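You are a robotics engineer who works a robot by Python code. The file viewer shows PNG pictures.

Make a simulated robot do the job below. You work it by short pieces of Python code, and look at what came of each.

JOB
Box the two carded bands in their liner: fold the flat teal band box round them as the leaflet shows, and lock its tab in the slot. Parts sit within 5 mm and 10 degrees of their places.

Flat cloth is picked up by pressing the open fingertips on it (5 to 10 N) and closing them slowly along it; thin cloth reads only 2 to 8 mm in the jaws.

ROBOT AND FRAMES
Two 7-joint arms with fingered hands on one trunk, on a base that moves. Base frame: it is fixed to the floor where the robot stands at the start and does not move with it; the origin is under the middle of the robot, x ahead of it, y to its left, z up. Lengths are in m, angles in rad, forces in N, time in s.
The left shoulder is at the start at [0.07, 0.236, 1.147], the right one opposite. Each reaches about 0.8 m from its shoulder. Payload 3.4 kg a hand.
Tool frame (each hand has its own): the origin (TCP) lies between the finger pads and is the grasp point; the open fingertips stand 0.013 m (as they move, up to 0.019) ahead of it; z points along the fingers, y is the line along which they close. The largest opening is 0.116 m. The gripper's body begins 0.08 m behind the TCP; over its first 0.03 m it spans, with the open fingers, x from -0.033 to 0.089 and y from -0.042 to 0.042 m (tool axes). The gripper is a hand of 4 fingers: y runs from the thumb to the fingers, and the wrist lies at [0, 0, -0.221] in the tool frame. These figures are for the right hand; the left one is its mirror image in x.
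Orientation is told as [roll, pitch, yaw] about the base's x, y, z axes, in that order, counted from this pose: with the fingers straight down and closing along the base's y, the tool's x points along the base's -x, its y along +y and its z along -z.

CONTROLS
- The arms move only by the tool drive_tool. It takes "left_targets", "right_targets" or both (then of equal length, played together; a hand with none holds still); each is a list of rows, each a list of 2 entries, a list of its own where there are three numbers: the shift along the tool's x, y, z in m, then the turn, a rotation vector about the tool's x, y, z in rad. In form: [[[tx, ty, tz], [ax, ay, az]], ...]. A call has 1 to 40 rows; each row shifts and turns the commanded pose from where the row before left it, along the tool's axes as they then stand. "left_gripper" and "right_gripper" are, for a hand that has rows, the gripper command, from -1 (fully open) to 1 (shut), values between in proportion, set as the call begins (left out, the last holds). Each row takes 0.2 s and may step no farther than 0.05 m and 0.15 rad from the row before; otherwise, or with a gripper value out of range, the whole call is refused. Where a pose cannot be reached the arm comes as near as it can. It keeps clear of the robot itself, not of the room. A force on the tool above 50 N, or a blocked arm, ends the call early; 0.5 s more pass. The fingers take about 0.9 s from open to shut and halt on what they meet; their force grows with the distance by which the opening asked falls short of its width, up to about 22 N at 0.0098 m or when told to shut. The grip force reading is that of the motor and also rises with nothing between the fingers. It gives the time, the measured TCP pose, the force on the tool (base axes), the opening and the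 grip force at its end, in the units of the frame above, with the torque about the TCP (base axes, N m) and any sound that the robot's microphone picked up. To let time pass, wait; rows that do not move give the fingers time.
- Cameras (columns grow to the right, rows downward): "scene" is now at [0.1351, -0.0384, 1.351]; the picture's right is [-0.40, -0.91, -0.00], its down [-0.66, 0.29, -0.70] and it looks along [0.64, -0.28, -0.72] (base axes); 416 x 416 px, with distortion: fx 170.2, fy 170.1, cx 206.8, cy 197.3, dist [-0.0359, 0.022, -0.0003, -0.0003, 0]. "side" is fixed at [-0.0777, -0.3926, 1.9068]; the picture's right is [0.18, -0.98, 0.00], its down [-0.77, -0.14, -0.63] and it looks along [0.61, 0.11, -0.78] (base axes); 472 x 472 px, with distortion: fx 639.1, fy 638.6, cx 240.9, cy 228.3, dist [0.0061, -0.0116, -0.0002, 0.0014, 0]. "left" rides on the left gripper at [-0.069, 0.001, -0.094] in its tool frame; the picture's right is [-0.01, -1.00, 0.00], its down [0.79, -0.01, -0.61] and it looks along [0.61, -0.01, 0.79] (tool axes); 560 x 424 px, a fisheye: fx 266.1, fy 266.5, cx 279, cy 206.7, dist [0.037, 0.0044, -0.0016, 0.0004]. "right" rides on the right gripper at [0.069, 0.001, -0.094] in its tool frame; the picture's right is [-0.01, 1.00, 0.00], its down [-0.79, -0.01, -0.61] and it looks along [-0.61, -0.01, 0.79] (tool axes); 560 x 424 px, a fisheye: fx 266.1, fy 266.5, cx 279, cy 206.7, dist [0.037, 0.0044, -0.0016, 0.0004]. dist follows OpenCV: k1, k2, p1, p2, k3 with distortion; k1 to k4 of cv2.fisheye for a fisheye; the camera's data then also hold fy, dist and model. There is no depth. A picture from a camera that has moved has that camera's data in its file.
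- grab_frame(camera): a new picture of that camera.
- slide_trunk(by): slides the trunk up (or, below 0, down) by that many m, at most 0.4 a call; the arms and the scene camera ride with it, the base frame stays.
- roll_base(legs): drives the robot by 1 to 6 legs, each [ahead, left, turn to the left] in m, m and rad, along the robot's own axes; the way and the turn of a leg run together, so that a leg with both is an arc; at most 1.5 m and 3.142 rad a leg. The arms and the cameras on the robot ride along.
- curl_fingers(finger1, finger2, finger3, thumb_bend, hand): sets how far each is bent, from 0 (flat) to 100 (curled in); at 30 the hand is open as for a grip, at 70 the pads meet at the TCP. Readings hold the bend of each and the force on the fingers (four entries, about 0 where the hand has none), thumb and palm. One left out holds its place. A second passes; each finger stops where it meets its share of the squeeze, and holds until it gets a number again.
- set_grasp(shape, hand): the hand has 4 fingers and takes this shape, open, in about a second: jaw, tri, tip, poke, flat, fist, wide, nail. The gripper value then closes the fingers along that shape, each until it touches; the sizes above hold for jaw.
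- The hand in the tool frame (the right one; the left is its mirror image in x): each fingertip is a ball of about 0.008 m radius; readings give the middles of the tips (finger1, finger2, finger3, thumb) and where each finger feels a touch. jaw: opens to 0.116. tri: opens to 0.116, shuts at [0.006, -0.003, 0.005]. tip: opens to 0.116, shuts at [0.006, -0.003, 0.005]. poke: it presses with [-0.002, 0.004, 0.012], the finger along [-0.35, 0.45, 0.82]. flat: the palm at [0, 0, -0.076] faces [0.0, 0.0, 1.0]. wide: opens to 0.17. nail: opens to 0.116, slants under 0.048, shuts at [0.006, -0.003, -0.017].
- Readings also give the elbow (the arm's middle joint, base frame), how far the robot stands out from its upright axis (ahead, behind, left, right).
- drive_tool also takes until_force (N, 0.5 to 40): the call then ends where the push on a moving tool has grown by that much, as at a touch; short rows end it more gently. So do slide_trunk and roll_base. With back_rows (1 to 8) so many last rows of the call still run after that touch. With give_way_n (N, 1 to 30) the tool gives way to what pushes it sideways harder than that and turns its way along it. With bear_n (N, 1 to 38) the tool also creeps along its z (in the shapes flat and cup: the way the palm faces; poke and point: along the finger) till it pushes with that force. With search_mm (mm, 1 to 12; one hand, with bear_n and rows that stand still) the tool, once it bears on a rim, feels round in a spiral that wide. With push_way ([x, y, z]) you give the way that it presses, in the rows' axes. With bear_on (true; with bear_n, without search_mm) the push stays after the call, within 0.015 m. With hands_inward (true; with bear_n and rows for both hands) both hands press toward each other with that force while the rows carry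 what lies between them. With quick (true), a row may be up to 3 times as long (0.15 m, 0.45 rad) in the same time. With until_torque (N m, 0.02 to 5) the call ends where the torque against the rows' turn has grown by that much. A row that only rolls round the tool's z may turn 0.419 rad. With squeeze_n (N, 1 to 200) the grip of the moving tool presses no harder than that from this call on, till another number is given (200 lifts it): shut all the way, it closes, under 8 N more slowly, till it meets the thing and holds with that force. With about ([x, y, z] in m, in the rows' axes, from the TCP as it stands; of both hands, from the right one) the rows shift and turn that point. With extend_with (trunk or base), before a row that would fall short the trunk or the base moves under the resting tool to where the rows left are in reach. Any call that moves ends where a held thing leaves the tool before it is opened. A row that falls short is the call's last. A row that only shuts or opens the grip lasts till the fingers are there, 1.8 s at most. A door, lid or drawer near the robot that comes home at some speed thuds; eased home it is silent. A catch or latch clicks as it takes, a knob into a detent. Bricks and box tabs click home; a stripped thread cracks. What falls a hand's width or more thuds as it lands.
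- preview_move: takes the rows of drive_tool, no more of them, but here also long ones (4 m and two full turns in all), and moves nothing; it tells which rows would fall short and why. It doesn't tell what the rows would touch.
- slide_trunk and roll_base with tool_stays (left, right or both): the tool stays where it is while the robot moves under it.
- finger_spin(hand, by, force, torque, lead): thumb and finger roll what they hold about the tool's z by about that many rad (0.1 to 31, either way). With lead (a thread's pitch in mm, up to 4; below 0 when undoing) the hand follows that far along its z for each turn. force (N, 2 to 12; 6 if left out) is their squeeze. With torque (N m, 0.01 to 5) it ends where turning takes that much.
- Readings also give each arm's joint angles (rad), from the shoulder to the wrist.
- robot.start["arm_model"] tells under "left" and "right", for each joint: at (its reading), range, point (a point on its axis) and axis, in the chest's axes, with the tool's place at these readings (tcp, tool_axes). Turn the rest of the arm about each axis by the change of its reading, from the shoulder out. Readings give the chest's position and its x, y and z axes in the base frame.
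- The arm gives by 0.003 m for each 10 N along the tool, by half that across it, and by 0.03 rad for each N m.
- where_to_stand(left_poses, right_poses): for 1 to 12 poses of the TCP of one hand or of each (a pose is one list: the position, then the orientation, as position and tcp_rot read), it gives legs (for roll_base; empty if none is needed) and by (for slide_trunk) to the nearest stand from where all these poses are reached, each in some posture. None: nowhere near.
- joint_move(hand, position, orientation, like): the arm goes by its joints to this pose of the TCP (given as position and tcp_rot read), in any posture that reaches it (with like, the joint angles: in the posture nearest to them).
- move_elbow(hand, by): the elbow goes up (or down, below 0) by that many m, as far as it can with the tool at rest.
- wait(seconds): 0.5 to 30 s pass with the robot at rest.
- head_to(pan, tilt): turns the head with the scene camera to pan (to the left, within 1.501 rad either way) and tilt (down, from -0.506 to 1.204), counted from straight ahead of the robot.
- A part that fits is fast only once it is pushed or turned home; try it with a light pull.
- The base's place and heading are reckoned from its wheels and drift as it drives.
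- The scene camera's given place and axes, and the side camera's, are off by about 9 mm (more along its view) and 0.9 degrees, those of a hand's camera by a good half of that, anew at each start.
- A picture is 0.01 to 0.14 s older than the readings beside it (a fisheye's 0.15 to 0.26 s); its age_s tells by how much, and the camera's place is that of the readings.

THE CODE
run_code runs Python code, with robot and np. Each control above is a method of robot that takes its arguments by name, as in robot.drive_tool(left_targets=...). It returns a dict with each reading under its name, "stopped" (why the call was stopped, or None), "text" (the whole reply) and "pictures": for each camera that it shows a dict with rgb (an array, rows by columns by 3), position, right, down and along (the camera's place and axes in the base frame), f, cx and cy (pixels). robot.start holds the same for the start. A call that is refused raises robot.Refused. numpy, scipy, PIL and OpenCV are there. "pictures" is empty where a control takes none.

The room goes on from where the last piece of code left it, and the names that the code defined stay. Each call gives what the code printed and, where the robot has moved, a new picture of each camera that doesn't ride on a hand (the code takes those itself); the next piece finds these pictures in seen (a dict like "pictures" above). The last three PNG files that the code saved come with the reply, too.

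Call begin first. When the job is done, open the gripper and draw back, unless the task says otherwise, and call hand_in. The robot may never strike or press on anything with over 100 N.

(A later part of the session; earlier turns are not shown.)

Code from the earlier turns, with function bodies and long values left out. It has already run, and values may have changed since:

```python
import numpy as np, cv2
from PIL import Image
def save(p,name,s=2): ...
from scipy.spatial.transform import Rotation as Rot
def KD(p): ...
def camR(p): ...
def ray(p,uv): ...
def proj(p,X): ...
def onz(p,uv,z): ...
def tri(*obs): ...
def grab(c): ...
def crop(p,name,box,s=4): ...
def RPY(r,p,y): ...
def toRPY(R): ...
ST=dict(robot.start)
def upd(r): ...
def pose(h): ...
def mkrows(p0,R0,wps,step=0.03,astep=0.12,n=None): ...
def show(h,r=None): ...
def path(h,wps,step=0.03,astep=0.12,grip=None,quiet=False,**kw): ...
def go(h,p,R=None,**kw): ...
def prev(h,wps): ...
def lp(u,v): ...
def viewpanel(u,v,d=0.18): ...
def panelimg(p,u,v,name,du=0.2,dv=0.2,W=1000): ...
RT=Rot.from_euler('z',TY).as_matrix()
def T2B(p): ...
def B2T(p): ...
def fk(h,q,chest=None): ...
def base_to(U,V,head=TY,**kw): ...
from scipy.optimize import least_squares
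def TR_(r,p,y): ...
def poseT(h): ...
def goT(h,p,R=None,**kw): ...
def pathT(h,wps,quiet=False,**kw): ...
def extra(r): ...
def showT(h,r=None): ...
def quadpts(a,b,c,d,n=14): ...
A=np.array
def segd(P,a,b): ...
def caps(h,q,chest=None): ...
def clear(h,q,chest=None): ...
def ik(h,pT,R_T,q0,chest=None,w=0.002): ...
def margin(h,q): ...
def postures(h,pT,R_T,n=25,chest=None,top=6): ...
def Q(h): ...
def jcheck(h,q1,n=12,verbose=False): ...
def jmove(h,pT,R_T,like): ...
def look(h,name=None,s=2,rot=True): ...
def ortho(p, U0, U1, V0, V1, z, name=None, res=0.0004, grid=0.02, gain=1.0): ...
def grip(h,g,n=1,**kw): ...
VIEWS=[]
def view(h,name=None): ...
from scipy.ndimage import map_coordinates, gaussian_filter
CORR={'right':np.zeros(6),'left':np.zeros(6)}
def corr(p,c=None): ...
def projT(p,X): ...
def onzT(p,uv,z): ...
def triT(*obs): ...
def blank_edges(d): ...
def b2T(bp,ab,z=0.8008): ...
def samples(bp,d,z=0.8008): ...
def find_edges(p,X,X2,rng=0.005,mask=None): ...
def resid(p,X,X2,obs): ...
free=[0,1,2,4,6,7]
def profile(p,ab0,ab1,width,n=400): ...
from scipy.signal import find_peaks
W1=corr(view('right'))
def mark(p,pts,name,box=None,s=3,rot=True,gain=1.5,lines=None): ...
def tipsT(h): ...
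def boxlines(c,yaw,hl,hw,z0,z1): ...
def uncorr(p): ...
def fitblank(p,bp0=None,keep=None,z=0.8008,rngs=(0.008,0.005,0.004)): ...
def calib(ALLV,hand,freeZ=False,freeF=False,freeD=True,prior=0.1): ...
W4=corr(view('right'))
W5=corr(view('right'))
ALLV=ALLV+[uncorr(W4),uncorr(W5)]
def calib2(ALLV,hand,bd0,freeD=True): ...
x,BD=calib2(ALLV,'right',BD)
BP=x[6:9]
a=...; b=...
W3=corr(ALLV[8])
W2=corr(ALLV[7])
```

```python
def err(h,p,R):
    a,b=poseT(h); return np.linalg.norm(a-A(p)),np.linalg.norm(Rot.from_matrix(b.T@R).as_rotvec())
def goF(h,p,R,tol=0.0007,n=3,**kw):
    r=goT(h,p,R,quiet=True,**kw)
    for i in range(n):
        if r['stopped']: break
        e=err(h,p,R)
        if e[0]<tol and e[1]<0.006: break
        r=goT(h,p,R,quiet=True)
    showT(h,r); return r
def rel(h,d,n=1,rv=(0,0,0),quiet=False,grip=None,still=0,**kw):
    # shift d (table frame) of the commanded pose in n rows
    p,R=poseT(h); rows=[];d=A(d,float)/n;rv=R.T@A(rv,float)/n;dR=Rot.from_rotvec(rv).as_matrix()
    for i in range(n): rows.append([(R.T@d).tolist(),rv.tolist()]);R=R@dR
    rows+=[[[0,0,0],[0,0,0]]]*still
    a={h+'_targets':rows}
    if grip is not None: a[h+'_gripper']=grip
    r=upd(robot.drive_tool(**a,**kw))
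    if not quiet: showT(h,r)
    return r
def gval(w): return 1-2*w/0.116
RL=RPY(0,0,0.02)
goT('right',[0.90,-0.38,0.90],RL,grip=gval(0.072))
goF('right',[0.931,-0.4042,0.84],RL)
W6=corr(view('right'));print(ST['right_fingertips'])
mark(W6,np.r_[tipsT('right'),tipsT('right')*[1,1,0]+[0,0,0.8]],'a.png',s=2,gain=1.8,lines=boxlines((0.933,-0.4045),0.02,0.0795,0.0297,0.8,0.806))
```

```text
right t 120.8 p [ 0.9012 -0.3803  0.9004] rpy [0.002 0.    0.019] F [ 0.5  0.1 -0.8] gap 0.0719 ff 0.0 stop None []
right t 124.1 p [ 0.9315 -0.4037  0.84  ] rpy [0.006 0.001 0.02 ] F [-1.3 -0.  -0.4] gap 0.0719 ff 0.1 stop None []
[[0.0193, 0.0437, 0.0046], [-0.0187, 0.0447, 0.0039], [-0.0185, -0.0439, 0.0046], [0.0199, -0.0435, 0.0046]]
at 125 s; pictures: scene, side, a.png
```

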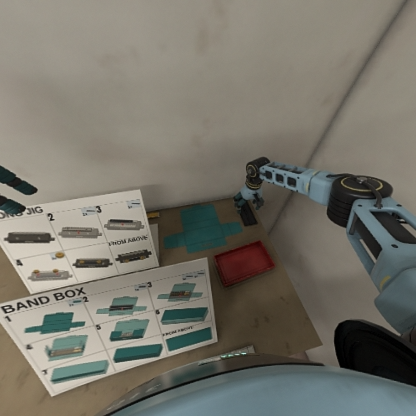

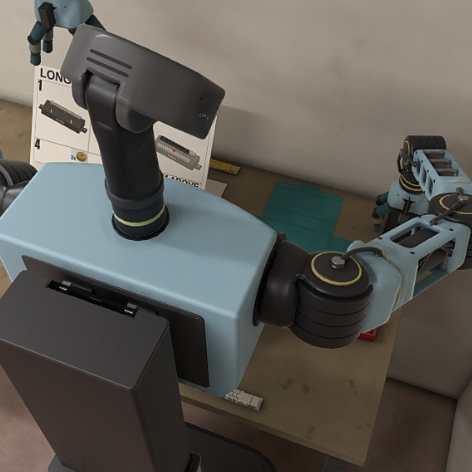

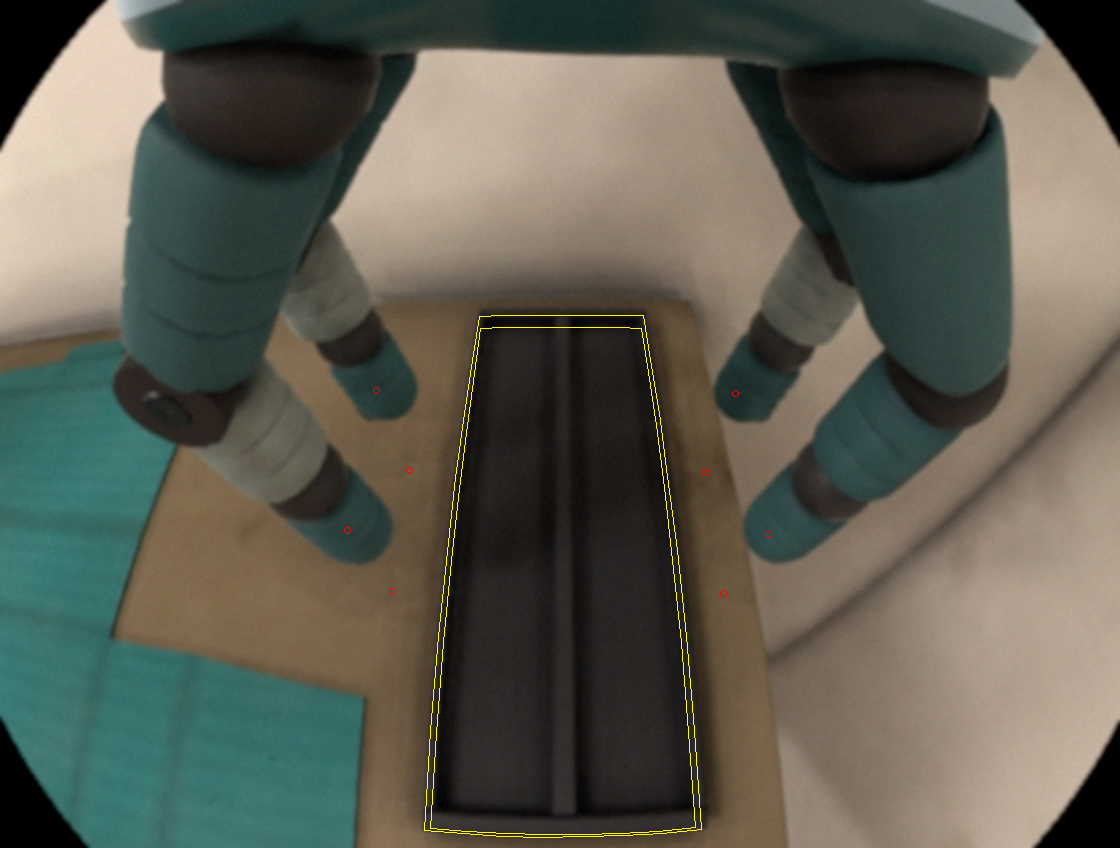

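```python
def tipfit(p,tips_tool,angs,r0=0.008):
    tp,tR=p['tcp'];C=A(tips_tool)@tR.T+tp;im=p['rgb'].astype(float);sig=gaussian_filter(im[...,1]-im[...,0],0.7);out=[]
    for c,an in zip(C,angs):
        uv=proj(p,c)[0];dist=np.linalg.norm(c-p['position']);rp=266*r0/dist;E=[]
        for a in np.radians(np.linspace(an[0],an[1],15)):
            t=np.linspace(0.35*rp,1.5*rp,50);x=uv[0]+t*np.cos(a);y=uv[1]+t*np.sin(a);v=map_coordinates(sig,[y,x],order=1)
            hi,lo=v[:5].mean(),v[-3:].mean()
            if hi<5 or lo>0: continue
            k=np.where((v[:-1]>=(hi+lo)/2)&(v[1:]<(hi+lo)/2))[0]
            if len(k): E.append((x[k[0]],y[k[0]]))
        d=ray(p,E);s=least_squares(lambda x:np.arccos(np.clip(d@ray(p,x[:2])[0],-1,1))*dist-x[2],np.r_[uv,r0])
        out.append(s.x[:2]);print(len(E),'proj',uv.round(1),'seen',s.x[:2].round(1),'r',round(s.x[2],4))
    return out
o=tipfit(W6,ST['right_fingertips'],[(150,310),(150,310),(230,390),(230,390)])
o=tipfit(corr(ALLV[6]),[[0.019,0.066,0.005],[-0.019,0.066,0.005],[-0.019,-0.066,0.005],[0.019,-0.066,0.005]],[(170,330),(170,330),(210,370),(210,370)])
```

```text
15 proj [385.9 158.1] seen [382.5 160.7] r 0.008
15 proj [371.1 228.4] seen [367.7 229.9] r 0.0082
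15 proj [191.6 226.7] seen [186.6 228.2] r 0.0077
15 proj [175.5 156.3] seen [169.9 160.2] r 0.0073
15 proj [429.1 160.3] seen [429.9 163.4] r 0.0078
15 proj [406.8 227.2] seen [408.4 229.1] r 0.0081
15 proj [148.5 226.9] seen [146.6 228.1] r 0.0078
15 proj [125.5 160.9] seen [125.6 162.2] r 0.0075
at 125 s; pictures: none, as the robot has not moved
```

```python
for v in ALLV+[uncorr(W6)]:
    tp,tR=v['tcp'];print((tR.T@(v['position']-tp)).round(4),Rot.from_matrix(tR.T@camR(v)).as_rotvec().round(4))
r=rel('right',[0,0,-0.02],n=4)
r=rel('right',[0,0,-0.012],n=12,until_force=2.5)
print(ST['right_fingertips'],ST['right_finger forces'])
W7=corr(view('right'))
mark(W7,tipsT('right'),'a.png',s=2,gain=1.8,lines=boxlines((0.933,-0.4045),0.02,0.0795,0.0297,0.8,0.806))
```

```text
[ 0.0701 -0.0008 -0.0936] [-0.5084 -0.5131  1.5189]
[ 0.0699  0.0011 -0.0931] [-0.5098 -0.5131  1.5165]
[ 0.0694  0.     -0.0937] [-0.5068 -0.5116  1.5204]
[ 0.0685  0.0014 -0.0941] [-0.5095 -0.5154  1.5183]
[ 0.07    0.0017 -0.0936] [-0.5066 -0.5149  1.5206]
[ 0.0689  0.0005 -0.0915] [-0.5092 -0.5123  1.5181]
[ 0.0687  0.0004 -0.0937] [-0.5079 -0.512   1.5207]
[ 0.0715  0.0018 -0.0939] [-0.5087 -0.5136  1.5185]
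[ 0.0692  0.0013 -0.0933] [-0.5103 -0.5147  1.5164]
[ 0.0688 -0.0001 -0.0943] [-0.5073 -0.5121  1.5182]
[ 0.0699 -0.0004 -0.0944] [-0.5081 -0.5108  1.5174]
[ 0.0694 -0.0016 -0.0948] [-0.5088 -0.5119  1.5178]
right t 126.0 p [ 0.931  -0.4066  0.822 ] rpy [0.006 0.001 0.02 ] F [0.7 0.  0.3] gap 0.0719 ff 0.0 stop None []
right t 128.5 p [ 0.9318 -0.4035  0.8129] rpy [0.004 0.001 0.02 ] F [-0.5 -0.4  0.7] gap 0.0718 ff 0.2 stop stopped in row 10 (right hand): the force on the tool changed by as much as was asked; the commanded pose now lies on the row's line, as far along as the tool got ["stopped in row 10 (right hand): the force on the tool changed by as much as was asked; the commanded pose now lies on the row's line, as far along as the tool got"]
[[0.0193, 0.0437, 0.0046], [-0.0187, 0.0447, 0.0039], [-0.0185, -0.0439, 0.0046], [0.0199, -0.0435, 0.0046]] [0.0, 0.0, 0.2, 0.1, 0.0, 0.1]
at 129 s; pictures: scene, side, a.png
```

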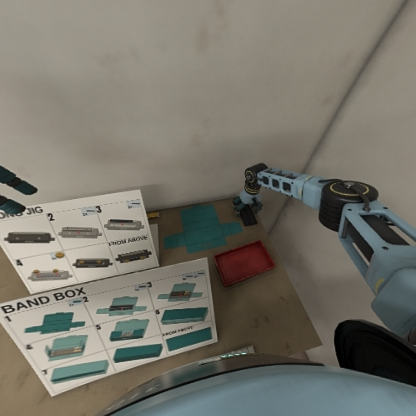

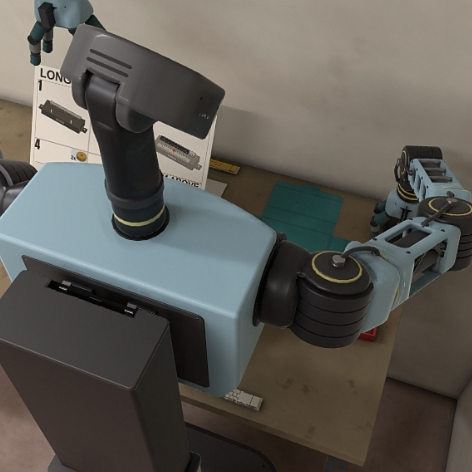

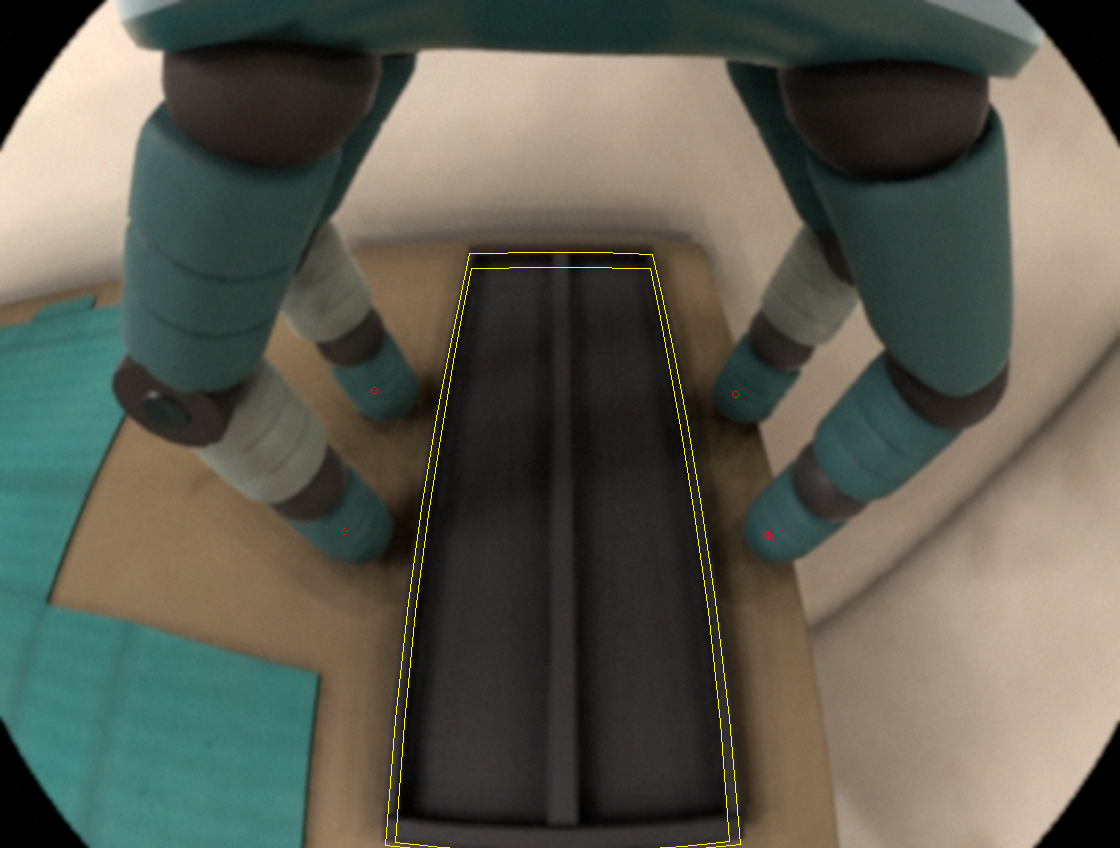

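```python
r=grip('right',1,n=8,squeeze_n=6)
print(ST['right_fingertips'],ST['right_finger forces'])
r=rel('right',[0,0,0.024],n=6)
print(ST['right_fingertips'],ST['right_finger forces'])
W8=corr(view('right'))
mark(W8,tipsT('right'),'a.png',s=2,gain=1.8,lines=boxlines((0.933,-0.4045),0.02,0.0795,0.0297,0.824,0.830))
```

```text
right t 131.1 p [ 0.931  -0.4036  0.8138] rpy [0.006 0.001 0.022] F [ 0.6 -0.1  2.9] gap 0.0541 ff 5.8 stop None ['left_mean force: [0.11, 0.07, -0.05]', 'right_mean force: [0.19, -0.25, 1.23]', 'right_touch: [[0.018, 0.0295, 0.0071], [-0.0177, 0.0302, 0.0062], [-0.0191, -0.0298, 0.0072], [0.0176, -0.0297, 0.0068]]']
[[0.0196, 0.0357, 0.0047], [-0.0192, 0.0349, 0.005], [-0.0185, -0.0363, 0.0053], [0.0193, -0.035, 0.0049]] [4.0, 5.3, 4.3, 0.1, 5.2, 0.1]
right t 132.3 p [ 0.9311 -0.4026  0.8243] rpy [0.006 0.001 0.02 ] F [ 0.7  0.7 -0.4] gap 0.0275 ff 0.0 stop stopped in row 5 (right hand): the held thing left the tool; the commanded pose is now the measured one ['stopped in row 5 (right hand): the held thing left the tool; the commanded pose is now the measured one']
[[0.0192, 0.0217, 0.0052], [-0.0187, 0.0216, 0.0037], [-0.019, -0.0207, 0.0049], [0.0197, -0.0217, 0.0043]] [0.0, 0.0, 0.0, 0.0, 0.0, 0.0]
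at 133 s; pictures: scene, side, a.png
```

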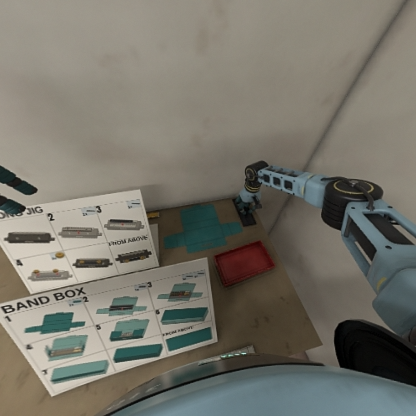

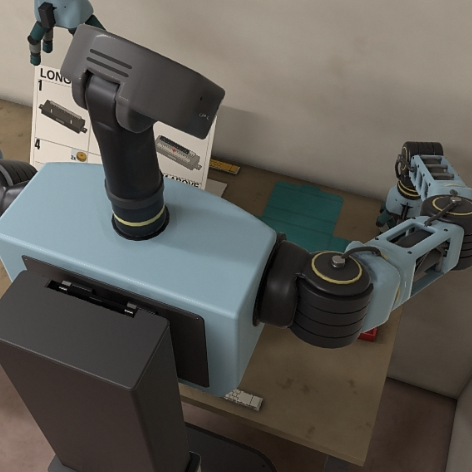

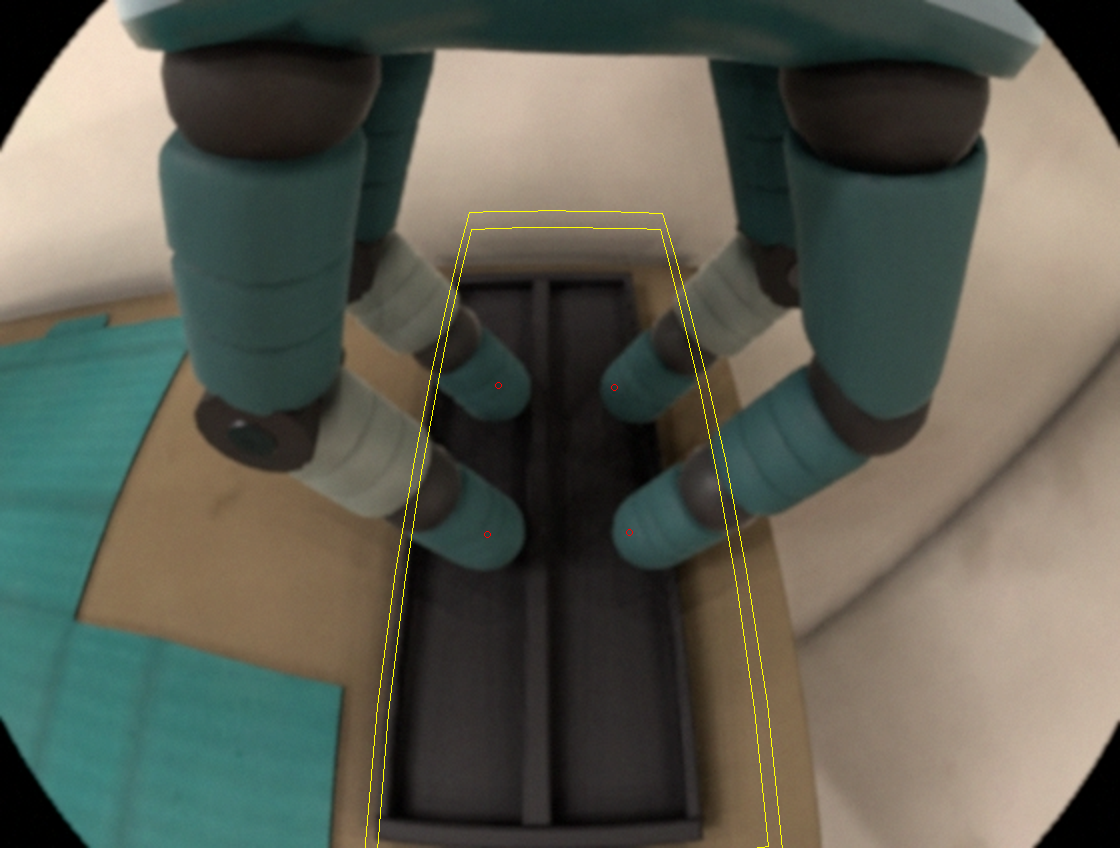

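```python
def rect_samples(bp,hl,hw,z,nl=12,nw=5):
    P=[];N=[]
    for s in(1,-1):
        for t in np.linspace(-hl+0.006,hl-0.006,nl): P.append([t,s*hw]);N.append([0,s])
        for t in np.linspace(-hw+0.005,hw-0.005,nw): P.append([s*hl,t]);N.append([s,0])
    P=A(P);N=A(N);return b2T(bp,P,z),b2T(bp,P+N*0.001,z)
rel('right',[0,0,0.03],n=2)
upd(robot.set_grasp(shape='nail',hand='right'))
goT('right',[0.925,-0.402,0.86],RL)
W9=corr(view('right'))
ortho(W9,0.84,1.03,-0.47,-0.35,0.8065,'a.png',res=0.0002,gain=2.5,grid=0.01)
for w in [0.075,0.068,0.064,0.060]:
    r=upd(robot.drive_tool(right_targets=[[[0,0,0],[0,0,0]]],right_gripper=gval(w),squeeze_n=200));print(w,ST['right_finger_gap'],ST['right_fingertips'])
```

```text
right t 134.1 p [ 0.931  -0.4038  0.8508] rpy [0.006 0.001 0.02 ] F [0.2 0.  0.7] gap 0.0001 ff 5.9 stop None []
right t 135.7 p [ 0.9244 -0.4022  0.8618] rpy [0.006 0.    0.02 ] F [-0.3  0.3  0.7] gap 0.1153 ff 0.0 stop None []
0.075 0.0763 [[0.0189, 0.0449, 0.0052], [-0.0189, 0.0447, 0.0048], [-0.0197, -0.0448, 0.0052], [0.0188, -0.0444, 0.0044]]
0.068 0.0682 [[0.0184, 0.0422, 0.0011], [-0.019, 0.042, 0.0017], [-0.0202, -0.0421, 0.001], [0.0191, -0.0421, 0.0018]]
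0.064 0.0644 [[0.0191, 0.0367, -0.0025], [-0.0189, 0.0386, -0.0019], [-0.0193, -0.0369, -0.0022], [0.0194, -0.0379, -0.0024]]
0.06 0.0613 [[0.0194, 0.0358, -0.0053], [-0.0191, 0.0353, -0.0051], [-0.0195, -0.0357, -0.0048], [0.0186, -0.0364, -0.005]]
at 141 s; pictures: scene, side, a.png
```

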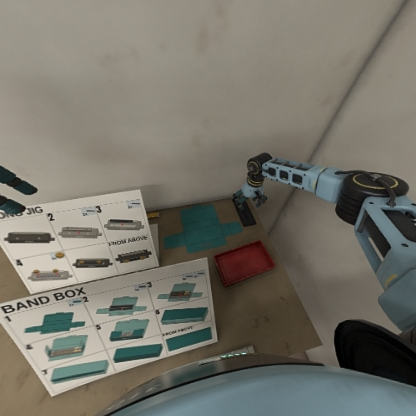

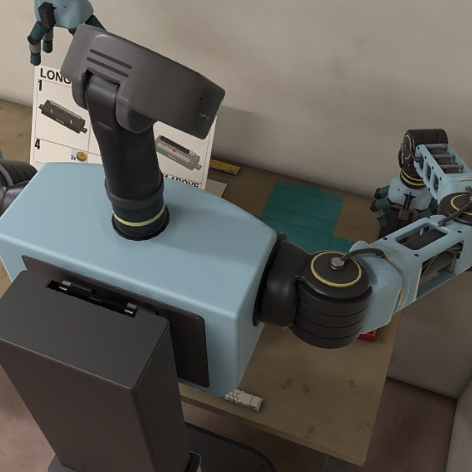

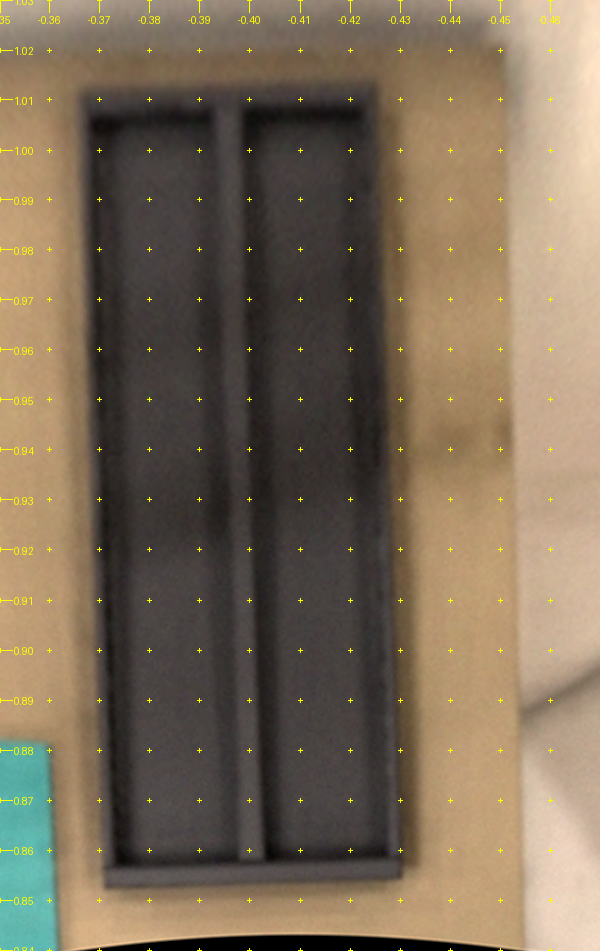

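```python
upd(robot.set_grasp(shape='jaw',hand='right'))
RL=RPY(0,0,0.031)
grip('right',gval(0.068))
goF('right',[0.933,-0.3982,0.825],RL)
r=rel('right',[0,0,-0.014],n=14,until_force=2.5)
def tinfo(h):
    t=tipsT(h);print('  tips',t.round(4).tolist(),'ff',ST[h+'_finger forces'])
tinfo('right')
for F in [4,10,16]:
    r=rel('right',[0,0,0],n=8,bear_n=F);tinfo('right')
```

```text
right t 143.4 p [ 0.9245 -0.402   0.8618] rpy [0.006 0.001 0.02 ] F [-0.1 -0.1 -0.8] gap 0.0684 ff 0.1 stop None ['left_mean force: [-0.15, -0.02, -0.13]', 'right_mean force: [-0.02, -0.09, -0.05]']
right t 146.9 p [ 0.9334 -0.3977  0.826 ] rpy [ 0.003 -0.004  0.03 ] F [-0.9  0.2  0. ] gap 0.0686 ff 0.2 stop None []
right t 150.1 p [ 0.9343 -0.3986  0.8146] rpy [ 0.003 -0.004  0.03 ] F [ 0.3 -0.7  1.4] gap 0.0686 ff 0.0 stop None ['right_touch: [-, -, -, [0.0203, -0.0464, 0.0133]]']
  tips [[0.914, -0.3586, 0.8096], [0.9524, -0.3576, 0.8096], [0.9546, -0.439, 0.8089], [0.9169, -0.441, 0.8097]] ff [0.1, 0.1, 0.1, 0.0, 0.9, 0.1]
right t 151.9 p [ 0.9341 -0.3984  0.8144] rpy [0.002 0.003 0.028] F [-0.2 -0.1  4.2] gap 0.0692 ff 0.2 stop None ['left_mean force: [-0.01, 0.07, 0.08]', 'right_mean force: [0.13, 0.02, 3.5]', 'right_touch: [[0.0159, 0.0459, 0.0121], [-0.02, 0.0471, 0.0132], [-0.0196, -0.0466, 0.0128], [0.0182, -0.0466, 0.0125]]']
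  tips [[0.9134, -0.3572, 0.8096], [0.952, -0.3556, 0.8095], [0.9541, -0.4393, 0.8098], [0.9177, -0.4414, 0.8087]] ff [0.4, 1.7, 1.8, 0.0, 1.0, 0.0]
right t 153.7 p [ 0.9342 -0.3987  0.8142] rpy [0.002 0.003 0.026] F [-2.5 -1.4 11.6] gap 0.0687 ff 0.0 stop None ['left_mean force: [0.11, -0.02, 0.01]', 'right_mean force: [-1.14, 0.28, 8.94]', 'right_touch: [[0.017, 0.0457, 0.0132], [-0.0197, 0.0458, 0.0128], [-0.0202, -0.046, 0.0127], [0.0177, -0.0462, 0.0135]]']
  tips [[0.9136, -0.3574, 0.8094], [0.9519, -0.3563, 0.8089], [0.9542, -0.4396, 0.8096], [0.9167, -0.442, 0.8093]] ff [1.9, 4.1, 1.7, 0.0, 3.6, 0.1]
right t 155.6 p [ 0.9331 -0.3983  0.8127] rpy [0.002 0.003 0.026] F [-0.7 -0.7 15.8] gap 0.0674 ff 0.0 stop None ['left_mean force: [-0.1, -0.02, -0.12]', 'right_mean force: [-2.57, -1.13, 14.49]', 'right_touch: [[0.0169, 0.0461, 0.0127], [-0.02, 0.0461, 0.013], [-0.02, -0.0455, 0.0135], [0.0171, -0.0458, 0.0135]]']
  tips [[0.9125, -0.357, 0.8079], [0.9513, -0.3561, 0.8082], [0.9529, -0.4396, 0.8085], [0.9145, -0.4405, 0.8089]] ff [4.0, 2.9, 5.5, 0.1, 2.9, 0.1]
at 156 s; pictures: scene, side
```

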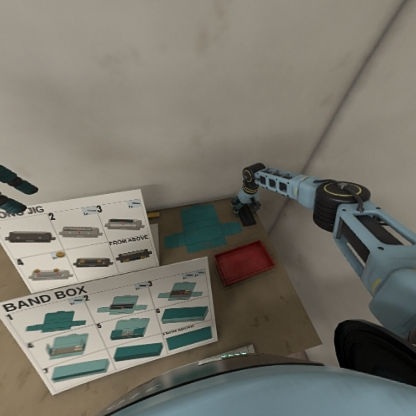

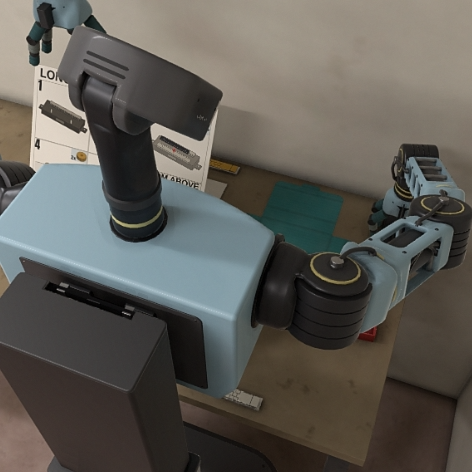

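```python
rel('right',[0,0,0.04],n=4)
goT('right',[0.93,-0.322,0.85],RPY(0,0,0))
upd(robot.set_grasp(shape='nail',hand='right'))
grip('right',gval(0.03),n=3)
goF('right',[0.93,-0.322,0.80],RPY(0,0,0))
r=rel('right',[0,0,-0.016],n=16,until_force=2.5);tinfo('right')
r=rel('right',[0,0,0],n=6,bear_n=5);tinfo('right');print(ST['right_fingertips'])
N1=corr(view('right'))
mark(N1,tipsT('right'),'a.png',box=(150,100,410,290),s=4.5,gain=2)
r=rel('right',[0,0,0.02],n=4)
```

```text
right t 157.0 p [ 0.9353 -0.397   0.8469] rpy [0.002 0.005 0.026] F [-0.3 -0.3 -0.5] gap 0.0682 ff 0.0 stop None []
right t 158.1 p [ 0.9284 -0.324   0.8476] rpy [-0.003  0.     0.006] F [-0.3  0.   0.6] gap 0.0682 ff 0.0 stop None []
right t 161.1 p [ 0.9283 -0.3238  0.8475] rpy [-0.001  0.     0.006] F [0.3 0.6 0.7] gap 0.0301 ff 0.0 stop None ['left_mean force: [0.14, -0.03, 0.01]', 'right_mean force: [0.17, 0.1, 0.01]']
right t 163.6 p [ 0.932  -0.3207  0.8011] rpy [ 0.005 -0.003  0.007] F [-0.1  0.9  0.4] gap 0.0301 ff 0.1 stop None []
right t 166.6 p [ 0.9321 -0.3221  0.7919] rpy [ 0.006 -0.003  0.007] F [-0.   1.1  0. ] gap 0.0302 ff 0.1 stop stopped in row 12 (right hand): the force on the tool changed by as much as was asked; the commanded pose now lies on the row's line, as far along as the tool got ['right_touch: [-, [-0.0157, 0.0219, -0.008], -, -]', "stopped in row 12 (right hand): the force on the tool changed by as much as was asked; the commanded pose now lies on the row's line, as far along as the tool got"]
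  tips [[0.9129, -0.2994, 0.8087], [0.9511, -0.2992, 0.8092], [0.9511, -0.345, 0.808], [0.9133, -0.3448, 0.8093]] ff [0.0, 0.3, 0.0, 0.0, 0.0, 0.0]
right t 168.4 p [ 0.931  -0.3201  0.7926] rpy [ 0.005 -0.003  0.007] F [-0.5  0.2  7.3] gap 0.0297 ff 0.0 stop None ['left_mean force: [0.02, 0.15, -0.08]', 'right_mean force: [-0.07, 0.2, 4.4]', 'right_touch: [[0.0198, 0.0208, -0.0086], -, [-0.0166, -0.0213, -0.0084], [0.0198, -0.0219, -0.0077]]']
  tips [[0.9118, -0.2974, 0.8094], [0.95, -0.2971, 0.8099], [0.95, -0.3429, 0.8087], [0.9124, -0.343, 0.8094]] ff [1.6, 0.1, 1.7, 0.1, 3.0, 0.0]
[[0.019, 0.0229, -0.0167], [-0.0192, 0.0229, -0.0171], [-0.0189, -0.0229, -0.0162], [0.0187, -0.0227, -0.017]]
right t 170.3 p [ 0.9326 -0.3215  0.8089] rpy [ 0.006 -0.003  0.007] F [ 0.2 -0.3 -0.1] gap 0.0303 ff 0.0 stop None []
at 170 s; pictures: scene, side, a.png
```

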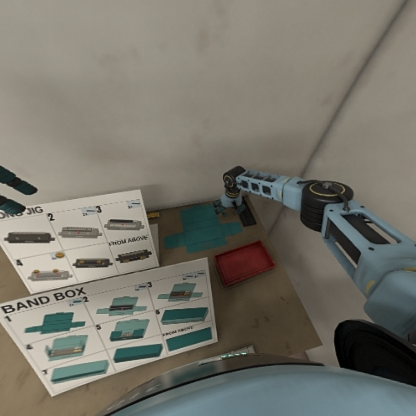

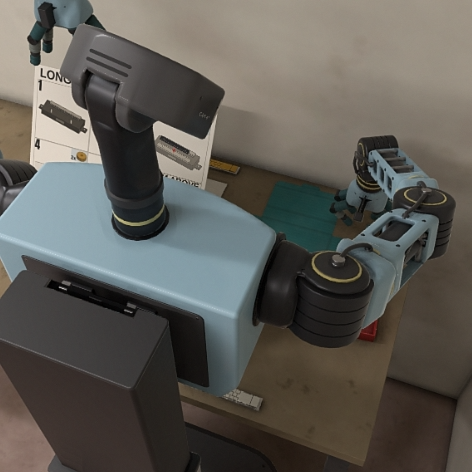

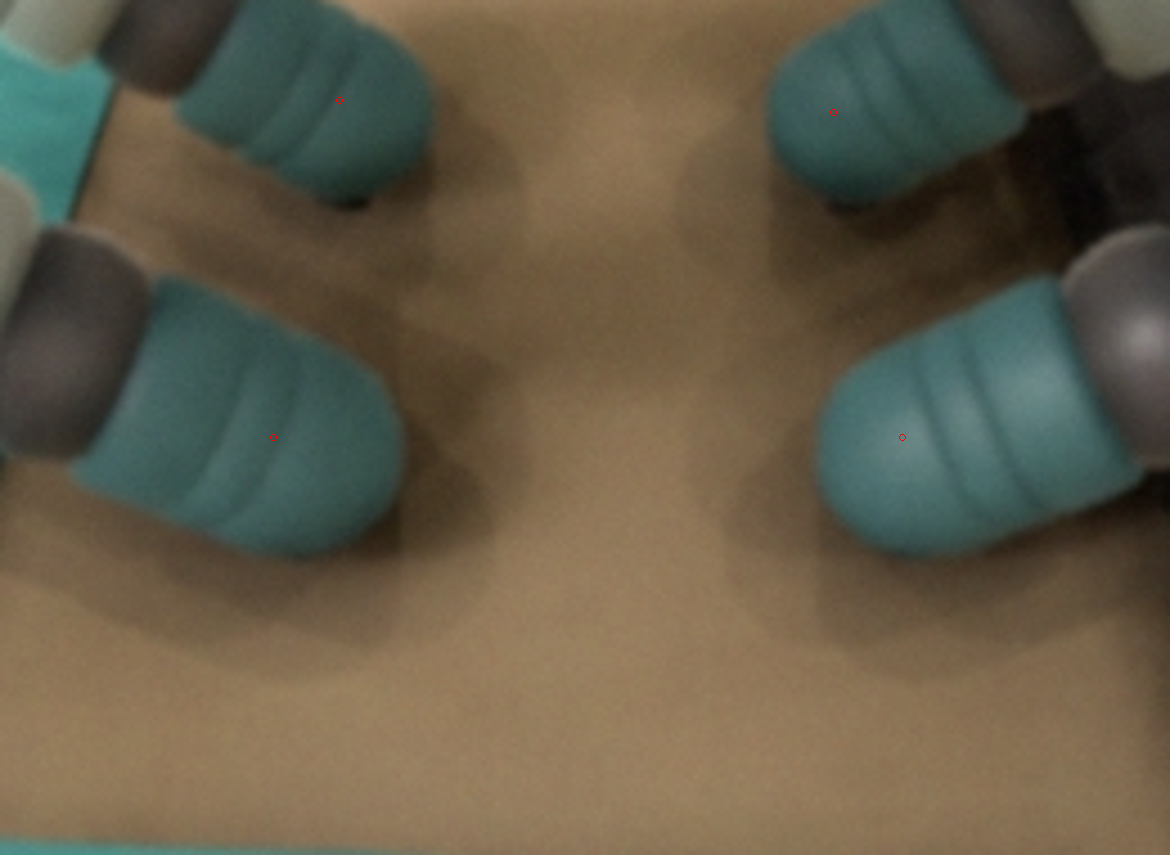

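```python
goT('right',[0.90,-0.40,0.92],RPY(0,0,0))
print(B2T(ST['chest position']))
for P,R in [([0.85,-0.16,0.82],RPY(0,0,0)),([0.85,-0.16,0.82],RPY(0,-0.35,0)),([0.85,-0.16,0.82],RPY(-0.3,-0.35,0))]:
    print(P,toRPY(R));o=postures('left',A(P),R,n=30,top=10)
```

```text
right t 171.8 p [ 0.8992 -0.3983  0.9212] rpy [-0.001  0.    -0.001] F [ 0.5 -0.5  0.3] gap 0.0303 ff 0.0 stop None []
[ 0.3569 -0.1127  1.2471]
[0.85, -0.16, 0.82] [0. 0. 0.]
0.27 [ 1.13 -0.13 -1.59  0.8  -1.92  1.3  -0.6 ] (np.float64(0.005), 'upper-leaflet') elbow [0.66 0.06 1.13]
0.27 [ 1.04 -0.14 -1.4   0.8   1.02 -1.38  2.51] (np.float64(-0.015), 'upper-leaflet') elbow [0.66 0.06 1.12]
0.26 [ 1.02 -0.14 -1.37  0.8  -2.15  1.39 -0.64] (np.float64(-0.018), 'upper-leaflet') elbow [0.65 0.06 1.11]
0.26 [ 1.22 -0.14 -1.78  0.8   1.42 -1.22  2.56] (np.float64(0.023), 'upper-leaflet') elbow [0.67 0.06 1.15]
0.26 [ 1.22 -0.14 -1.78  0.8   1.42 -1.22  2.56] (np.float64(0.023), 'upper-leaflet') elbow [0.67 0.06 1.15]
0.26 [ 1.23 -0.14 -1.79  0.8  -1.71  1.22 -0.58] (np.float64(0.024), 'upper-leaflet') elbow [0.67 0.06 1.15]
0.26 [ 1.24 -0.14 -1.83  0.8  -1.67  1.2  -0.57] (np.float64(0.027), 'upper-leaflet') elbow [0.67 0.06 1.15]
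0.25 [ 1.26 -0.15 -1.86  0.8  -1.63  1.19 -0.57] (np.float64(0.03), 'upper-leaflet') elbow [0.67 0.06 1.16]
0.25 [ 1.27 -0.15 -1.88  0.8  -1.61  1.18 -0.57] (np.float64(0.032), 'upper-leaflet') elbow [0.67 0.06 1.16]
0.24 [ 1.29 -0.16 -1.94  0.8  -1.55  1.15 -0.57] (np.float64(0.037), 'upper-leaflet') elbow [0.68 0.06 1.16]
[0.85, -0.16, 0.82] [ 0.   -0.35  0.  ]
0.44 [ 1.07  0.04 -1.66  1.24 -2.37  1.24 -0.2 ] (np.float64(-0.013), 'upper-leaflet') elbow [0.66 0.11 1.11]
0.44 [ 1.08  0.04 -1.66  1.24 -2.37  1.23 -0.2 ] (np.float64(-0.012), 'upper-leaflet') elbow [0.66 0.11 1.11]
0.41 [ 1.25  0.   -1.9   1.24 -2.17  1.11 -0.09] (np.float64(0.028), 'upper-leaflet') elbow [0.68 0.1  1.15]
0.4 [ 1.28 -0.01 -1.93  1.24 -2.14  1.09 -0.07] (np.float64(0.033), 'upper-leaflet') elbow [0.68 0.1  1.16]
0.37 [ 1.33 -0.03 -2.01  1.24 -2.07  1.05 -0.04] (np.float64(0.042), 'fore-leaflet') elbow [0.68 0.09 1.17]
0.37 [ 1.34 -0.03 -2.02  1.24 -2.07  1.04 -0.04] (np.float64(0.043), 'fore-leaflet') elbow [0.68 0.09 1.17]
0.37 [ 0.68 -0.03 -1.12  1.24  0.28 -1.42  2.62] (np.float64(-0.047), 'upper-leaflet') elbow [0.6  0.09 1.04]
0.33 [ 0.61 -0.07 -1.01  1.24  0.18 -1.44  2.54] (np.float64(-0.045), 'fore-leaflet') elbow [0.59 0.08 1.03]
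0.32 [ 0.59 -0.08 -0.99  1.24  0.16 -1.44  2.53] (np.float64(-0.047), 'fore-leaflet') elbow [0.59 0.08 1.03]
0.31 [ 1.44 -0.09 -2.16  1.24 -1.93  0.94  0.01] (np.float64(0.052), 'fore-leaflet') elbow [0.69 0.08 1.2 ]
[0.85, -0.16, 0.82] [-0.3  -0.35  0.  ]
0.62 [ 1.25  0.22 -1.9   1.41 -2.19  0.78 -0.12] (np.float64(0.027), 'upper-leaflet') elbow [0.68 0.16 1.15]
0.59 [ 1.12  0.25 -1.73  1.41 -2.27  0.87 -0.22] (np.float64(-0.003), 'upper-leaflet') elbow [0.66 0.17 1.12]
0.58 [ 1.32  0.19 -1.99  1.41 -2.15  0.73 -0.07] (np.float64(0.04), 'fore-leaflet') elbow [0.68 0.16 1.17]
0.54 [ 1.34  0.18 -2.03  1.41 -2.13  0.7  -0.05] (np.float64(0.044), 'fore-leaflet') elbow [0.69 0.15 1.17]
0.5 [ 1.37  0.17 -2.06  1.41 -2.11  0.68 -0.03] (np.float64(0.047), 'fore-leaflet') elbow [0.69 0.15 1.18]
0.5 [ 0.61  0.16 -1.06  1.42  0.49 -1.17  2.5 ] (np.float64(-0.046), 'fore-leaflet') elbow [0.59 0.15 1.03]
0.5 [ 0.99  0.26 -1.56  1.41 -2.36  0.96 -0.32] (np.float64(-0.034), 'upper-leaflet') elbow [0.65 0.17 1.1 ]
0.47 [ 1.4   0.15 -2.1   1.41 -2.1   0.66 -0.01] (np.float64(0.049), 'fore-leaflet') elbow [0.69 0.15 1.18]
0.46 [ 0.47  0.06 -0.85  1.42  0.34 -1.23  2.34] (np.float64(-0.045), 'fore-leaflet') elbow [0.56 0.12 1.01]
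0.44 [ 0.44  0.04 -0.82  1.42  0.32 -1.24  2.32] (np.float64(-0.048), 'fore-leaflet') elbow [0.56 0.12 1.01]
at 172 s; pictures: scene, side
```

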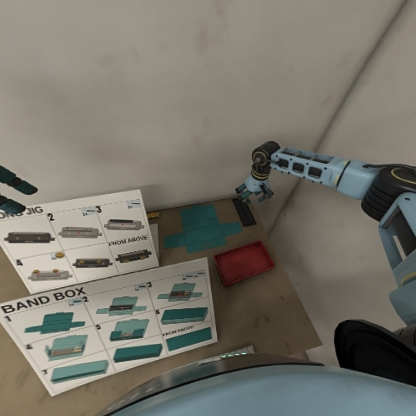

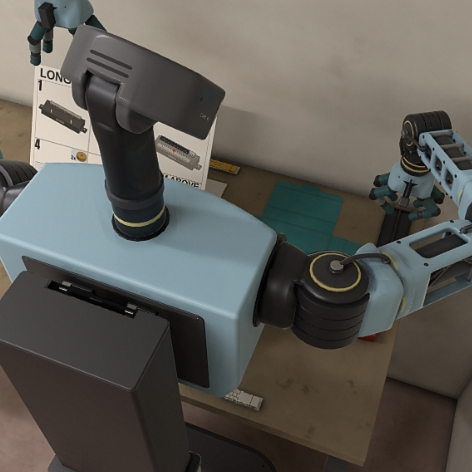

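```python
def chestat(U,V,z,yaw=0): return (T2B([U,V,z]),RT@Rot.from_euler('z',yaw).as_matrix())
qL=A([1.3,0.1,-1.9,1.3,-2.1,0.9,-0.1]);qR=A([1.35,0.5,-1.7,1.3,-1.7,1.3,1.5])
for ch in [(0.357,-0.113,1.247,0),(0.41,-0.13,1.25,0),(0.41,-0.13,1.30,0),(0.41,-0.13,1.35,0),(0.41,-0.10,1.30,-0.3)]:
    c=chestat(*ch);print(ch)
    for h,P,R,q0 in [('left',[0.85,-0.19,0.82],RPY(-0.3,-0.35,0),qL),('left',[0.85,-0.19,0.82],RPY(0,0,0),qL),('left',[0.85,-0.25,0.82],RPY(-0.3,-0.35,0),qL),('left',[0.85,-0.06,0.81],RPY(0,-0.3,0),qL),('right',[0.95,-0.27,0.80],RPY(0,0,0),qR),('right',[0.85,-0.03,0.80],RPY(0.3,0,0),qR)]:
        q,e=ik(h,A(P),R,q0,c);print('  ',h,P,round(e,4),q.round(2),round(margin(h,q),2),clear(h,q,c))
```

```text
(0.357, -0.113, 1.247, 0)
   left [0.85, -0.19, 0.82] 0.0 [ 1.25  0.13 -1.91  1.34 -2.17  0.78 -0.1 ] 0.53 (np.float64(0.029), 'upper-leaflet')
   left [0.85, -0.19, 0.82] 0.0001 [ 1.17 -0.27 -1.72  0.61 -1.77  1.24 -0.63] 0.13 (np.float64(0.014), 'upper-leaflet')
   left [0.85, -0.25, 0.82] 0.0 [ 1.21 -0.09 -1.89  1.1  -2.11  0.8  -0.14] 0.31 (np.float64(0.019), 'upper-leaflet')
   left [0.85, -0.06, 0.81] 0.0 [ 1.34  0.31 -2.01  1.49 -2.12  1.   -0.11] 0.56 (np.float64(0.006), 'neck-leaflet')
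   right [0.95, -0.27, 0.8] 0.0002 [ 1.18  0.07 -1.64  0.39 -1.64  1.17  1.92] 0.36 (np.float64(0.019), 'wrist-wall')
   right [0.85, -0.03, 0.8] 0.0 [ 1.09 -0.02 -1.63  0.87 -1.72  1.    2.44] 0.38 (np.float64(0.025), 'wrist-leaflet')
(0.41, -0.13, 1.25, 0)
   left [0.85, -0.19, 0.82] 0.0 [ 1.23  0.24 -1.93  1.6  -2.36  0.86  0.1 ] 0.51 (np.float64(0.044), 'upper-leaflet')
   left [0.85, -0.19, 0.82] 0.0 [ 1.23 -0.04 -1.83  1.11 -1.79  1.22 -0.33] 0.36 (np.float64(0.047), 'upper-leaflet')
   left [0.85, -0.25, 0.82] 0.0 [ 1.21  0.03 -1.92  1.4  -2.3   0.88  0.09] 0.43 (np.float64(0.041), 'upper-leaflet')
   left [0.85, -0.06, 0.81] 0.0 [ 1.35  0.41 -2.06  1.73 -2.25  1.05  0.06] 0.51 (np.float64(0.006), 'neck-leaflet')
   right [0.95, -0.27, 0.8] 0.0 [ 1.18  0.35 -1.69  1.   -1.76  1.16  2.29] 0.71 (np.float64(0.011), 'wrist-wall')
   right [0.85, -0.03, 0.8] 0.0 [ 1.04  0.05 -1.63  1.13 -1.89  1.01  2.68] 0.32 (np.float64(0.027), 'neck-leaflet')
(0.41, -0.13, 1.3, 0)
   left [0.85, -0.19, 0.82] 0.0 [ 1.12  0.19 -1.96  1.44 -2.42  0.77  0.09] 0.44 (np.float64(0.061), 'fore-leaflet')
   left [0.85, -0.19, 0.82] 0.0 [ 1.11 -0.12 -1.85  0.92 -1.83  1.14 -0.41] 0.29 (np.float64(0.066), 'upper-leaflet')
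   left [0.85, -0.25, 0.82] 0.0 [ 1.1  -0.03 -1.96  1.23 -2.35  0.78  0.07] 0.38 (np.float64(0.06), 'fore-leaflet')
   left [0.85, -0.06, 0.81] 0.0 [ 1.24  0.35 -2.09  1.58 -2.32  0.97  0.06] 0.48 (np.float64(0.006), 'neck-leaflet')
   right [0.95, -0.27, 0.8] 0.0 [ 1.09  0.23 -1.7   0.76 -1.74  1.07  2.18] 0.63 (np.float64(0.013), 'wrist-wall')
   right [0.85, -0.03, 0.8] 0.0 [ 0.96 -0.04 -1.66  0.92 -1.87  0.91  2.56] 0.36 (np.float64(0.027), 'neck-leaflet')
(0.41, -0.13, 1.35, 0)
   left [0.85, -0.19, 0.82] 0.0 [ 1.01  0.12 -1.99  1.24 -2.46  0.67  0.06] 0.4 (np.float64(0.06), 'fore-leaflet')
   left [0.85, -0.19, 0.82] 0.0001 [ 0.97 -0.24 -1.83  0.6  -1.86  1.05 -0.57] 0.16 (np.float64(0.074), 'upper-leaflet')
   left [0.85, -0.25, 0.82] 0.0 [ 0.99 -0.11 -2.    1.   -2.36  0.66  0.02] 0.29 (np.float64(0.055), 'fore-leaflet')
   left [0.85, -0.06, 0.81] 0.0 [ 1.12  0.28 -2.1   1.39 -2.37  0.87  0.05] 0.46 (np.float64(0.006), 'neck-leaflet')
   right [0.95, -0.27, 0.8] 0.0031 [ 0.97 -0.05 -1.66  0.21 -1.66  0.97  1.89] 0.18 (np.float64(0.023), 'wrist-wall')
   right [0.85, -0.03, 0.8] 0.0001 [ 0.87 -0.2  -1.69  0.55 -1.76  0.8   2.34] 0.2 (np.float64(0.023), 'wrist-leaflet')
(0.41, -0.1, 1.3, -0.3)
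   left [0.85, -0.19, 0.82] 0.0 [ 1.09  0.48 -1.92  1.66 -2.6   0.88  0.35] 0.26 (np.float64(0.043), 'fore-leaflet')
   left [0.85, -0.19, 0.82] 0.0 [ 1.19  0.24 -1.9   1.27 -1.84  1.08 -0.11] 0.64 (np.float64(0.039), 'fore-leaflet')
   left [0.85, -0.25, 0.82] 0.0 [ 1.1   0.27 -1.92  1.47 -2.51  0.88  0.34] 0.35 (np.float64(0.057), 'fore-leaflet')
   left [0.85, -0.06, 0.81] 0.0 [ 1.21  0.65 -2.09  1.8  -2.45  1.04  0.32] 0.41 (np.float64(0.006), 'neck-leaflet')
   right [0.95, -0.27, 0.8] 0.0308 [ 1.06 -0.28 -1.65  0.2  -1.75  1.05  1.81] 0.12 (np.float64(0.056), 'wrist-wall')
   right [0.85, -0.03, 0.8] 0.0133 [ 0.88 -0.38 -1.57  0.56 -1.9   0.97  2.21] 0.02 (np.float64(0.027), 'neck-leaflet')
at 172 s; pictures: none, as the robot has not moved
```

```python
def unrot(x,y,s=2,box=(0,0,560,424)): return (box[2]-0.5-x/s,box[3]-0.5-y/s)
print('front leg foot',onzT(W2,[unrot(332,728),unrot(330,715)],0),'rear foot',onzT(W2,[unrot(617,735)],0))
print('stretcher',onzT(W2,[unrot(450,703),unrot(450,722)],0.2))
for z in (0.05,0.1,0.2): print('base edge',z,onzT(W2,[unrot(250,645),unrot(300,648),unrot(350,635)],z))
print('shelf foot',onzT(W2,[unrot(100,652)],0))
```

```text
front leg foot [[ 0.5008 -0.4389  0.    ]
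 [ 0.4939 -0.4164  0.    ]] rear foot [[ 0.9872 -0.4279  0.    ]]
stretcher [[ 0.7459 -0.4038  0.2   ]
 [ 0.7475 -0.4297  0.2   ]]
base edge 0.05 [[ 0.337  -0.3178  0.05  ]
 [ 0.4396 -0.3113  0.05  ]
 [ 0.5307 -0.2787  0.05  ]]
base edge 0.1 [[ 0.3682 -0.3285  0.1   ]
 [ 0.4651 -0.3223  0.1   ]
 [ 0.5509 -0.2915  0.1   ]]
base edge 0.2 [[ 0.4307 -0.3498  0.2   ]
 [ 0.5159 -0.3444  0.2   ]
 [ 0.5914 -0.3173  0.2   ]]
shelf foot [[-0.0783 -0.3825  0.    ]]
at 172 s; pictures: none, as the robot has not moved
```

```python
goT('right',[0.78,-0.42,0.95],RPY(0,0,0))
upd(robot.slide_trunk(by=0.05))
base_to(0.41,-0.12,head=ST['robot x, y, heading'][2])
showT('left');showT('right');print(Q('left'),B2T(ST['chest position']))
def simpath(h,wps,q0=None,n=6,verbose=True):
    q=Q(h) if q0 is None else q0;p,R=poseT(h);worst=(9,'')
    for p1,R1 in wps:
        rv=Rot.from_matrix(R.T@R1).as_rotvec()
        for s in np.linspace(0,1,n+1)[1:]:
            q,e=ik(h,p+(A(p1)-p)*s,R@Rot.from_rotvec(rv*s).as_matrix(),q);c=clear(h,q)
            if c[0]<worst[0]: worst=c
        p,R=A(p1),R1
        if verbose: print(p,round(e,4),q.round(2),round(margin(h,q),2),c,'worst',worst)
    return q
wl=[([0.77,-0.10,1.18],RPY(0,-0.3,0)),([0.82,-0.17,1.0],RPY(-0.15,-0.3,0)),([0.85,-0.17,0.90],RPY(-0.15,-0.3,0))]
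simpath('left',wl)
```

```text
right t 173.4 p [ 0.7801 -0.4209  0.9504] rpy [-0.003  0.    -0.003] F [-0.4 -1.   0. ] gap 0.0303 ff 0.0 stop None []
base [ 0.4101 -0.1208] -0.172 None [0.469, 0.263, 0.543, 0.555]
left t 176.5 p [0.7657 0.1667 1.311 ] rpy [-0.008 -0.005  0.01 ] F [ 0.9 -0.3  0. ] gap 0.116 ff 0.1 stop None 
right t 176.5 p [ 0.8329 -0.4253  1.0016] rpy [-0.003  0.    -0.001] F [ 0.4  0.1 -0.6] gap 0.0303 ff 0.1 stop None 
[ 2.347  1.164 -1.669  1.946 -1.025  2.009 -0.679] [ 0.4126 -0.1183  1.2956]
[ 0.77 -0.1   1.18] 0.0 [ 2.19  0.39 -1.74  2.13 -1.35  1.37  0.11] 0.38 (np.float64(0.149), 'fing-leaflet') worst (np.float64(0.149), 'fing-leaflet')
[ 0.82 -0.17  1.  ] 0.0 [ 1.8   0.14 -2.04  1.88 -1.83  0.99  0.24] 0.52 (np.float64(0.11), 'neck-leaflet') worst (np.float64(0.11), 'neck-leaflet')
[ 0.85 -0.17  0.9 ] 0.0 [ 1.58  0.04 -2.18  1.61 -1.98  0.84  0.21] 0.38 (np.float64(0.082), 'wrist-leaflet') worst (np.float64(0.082), 'wrist-leaflet')
at 176 s; pictures: scene, side
```

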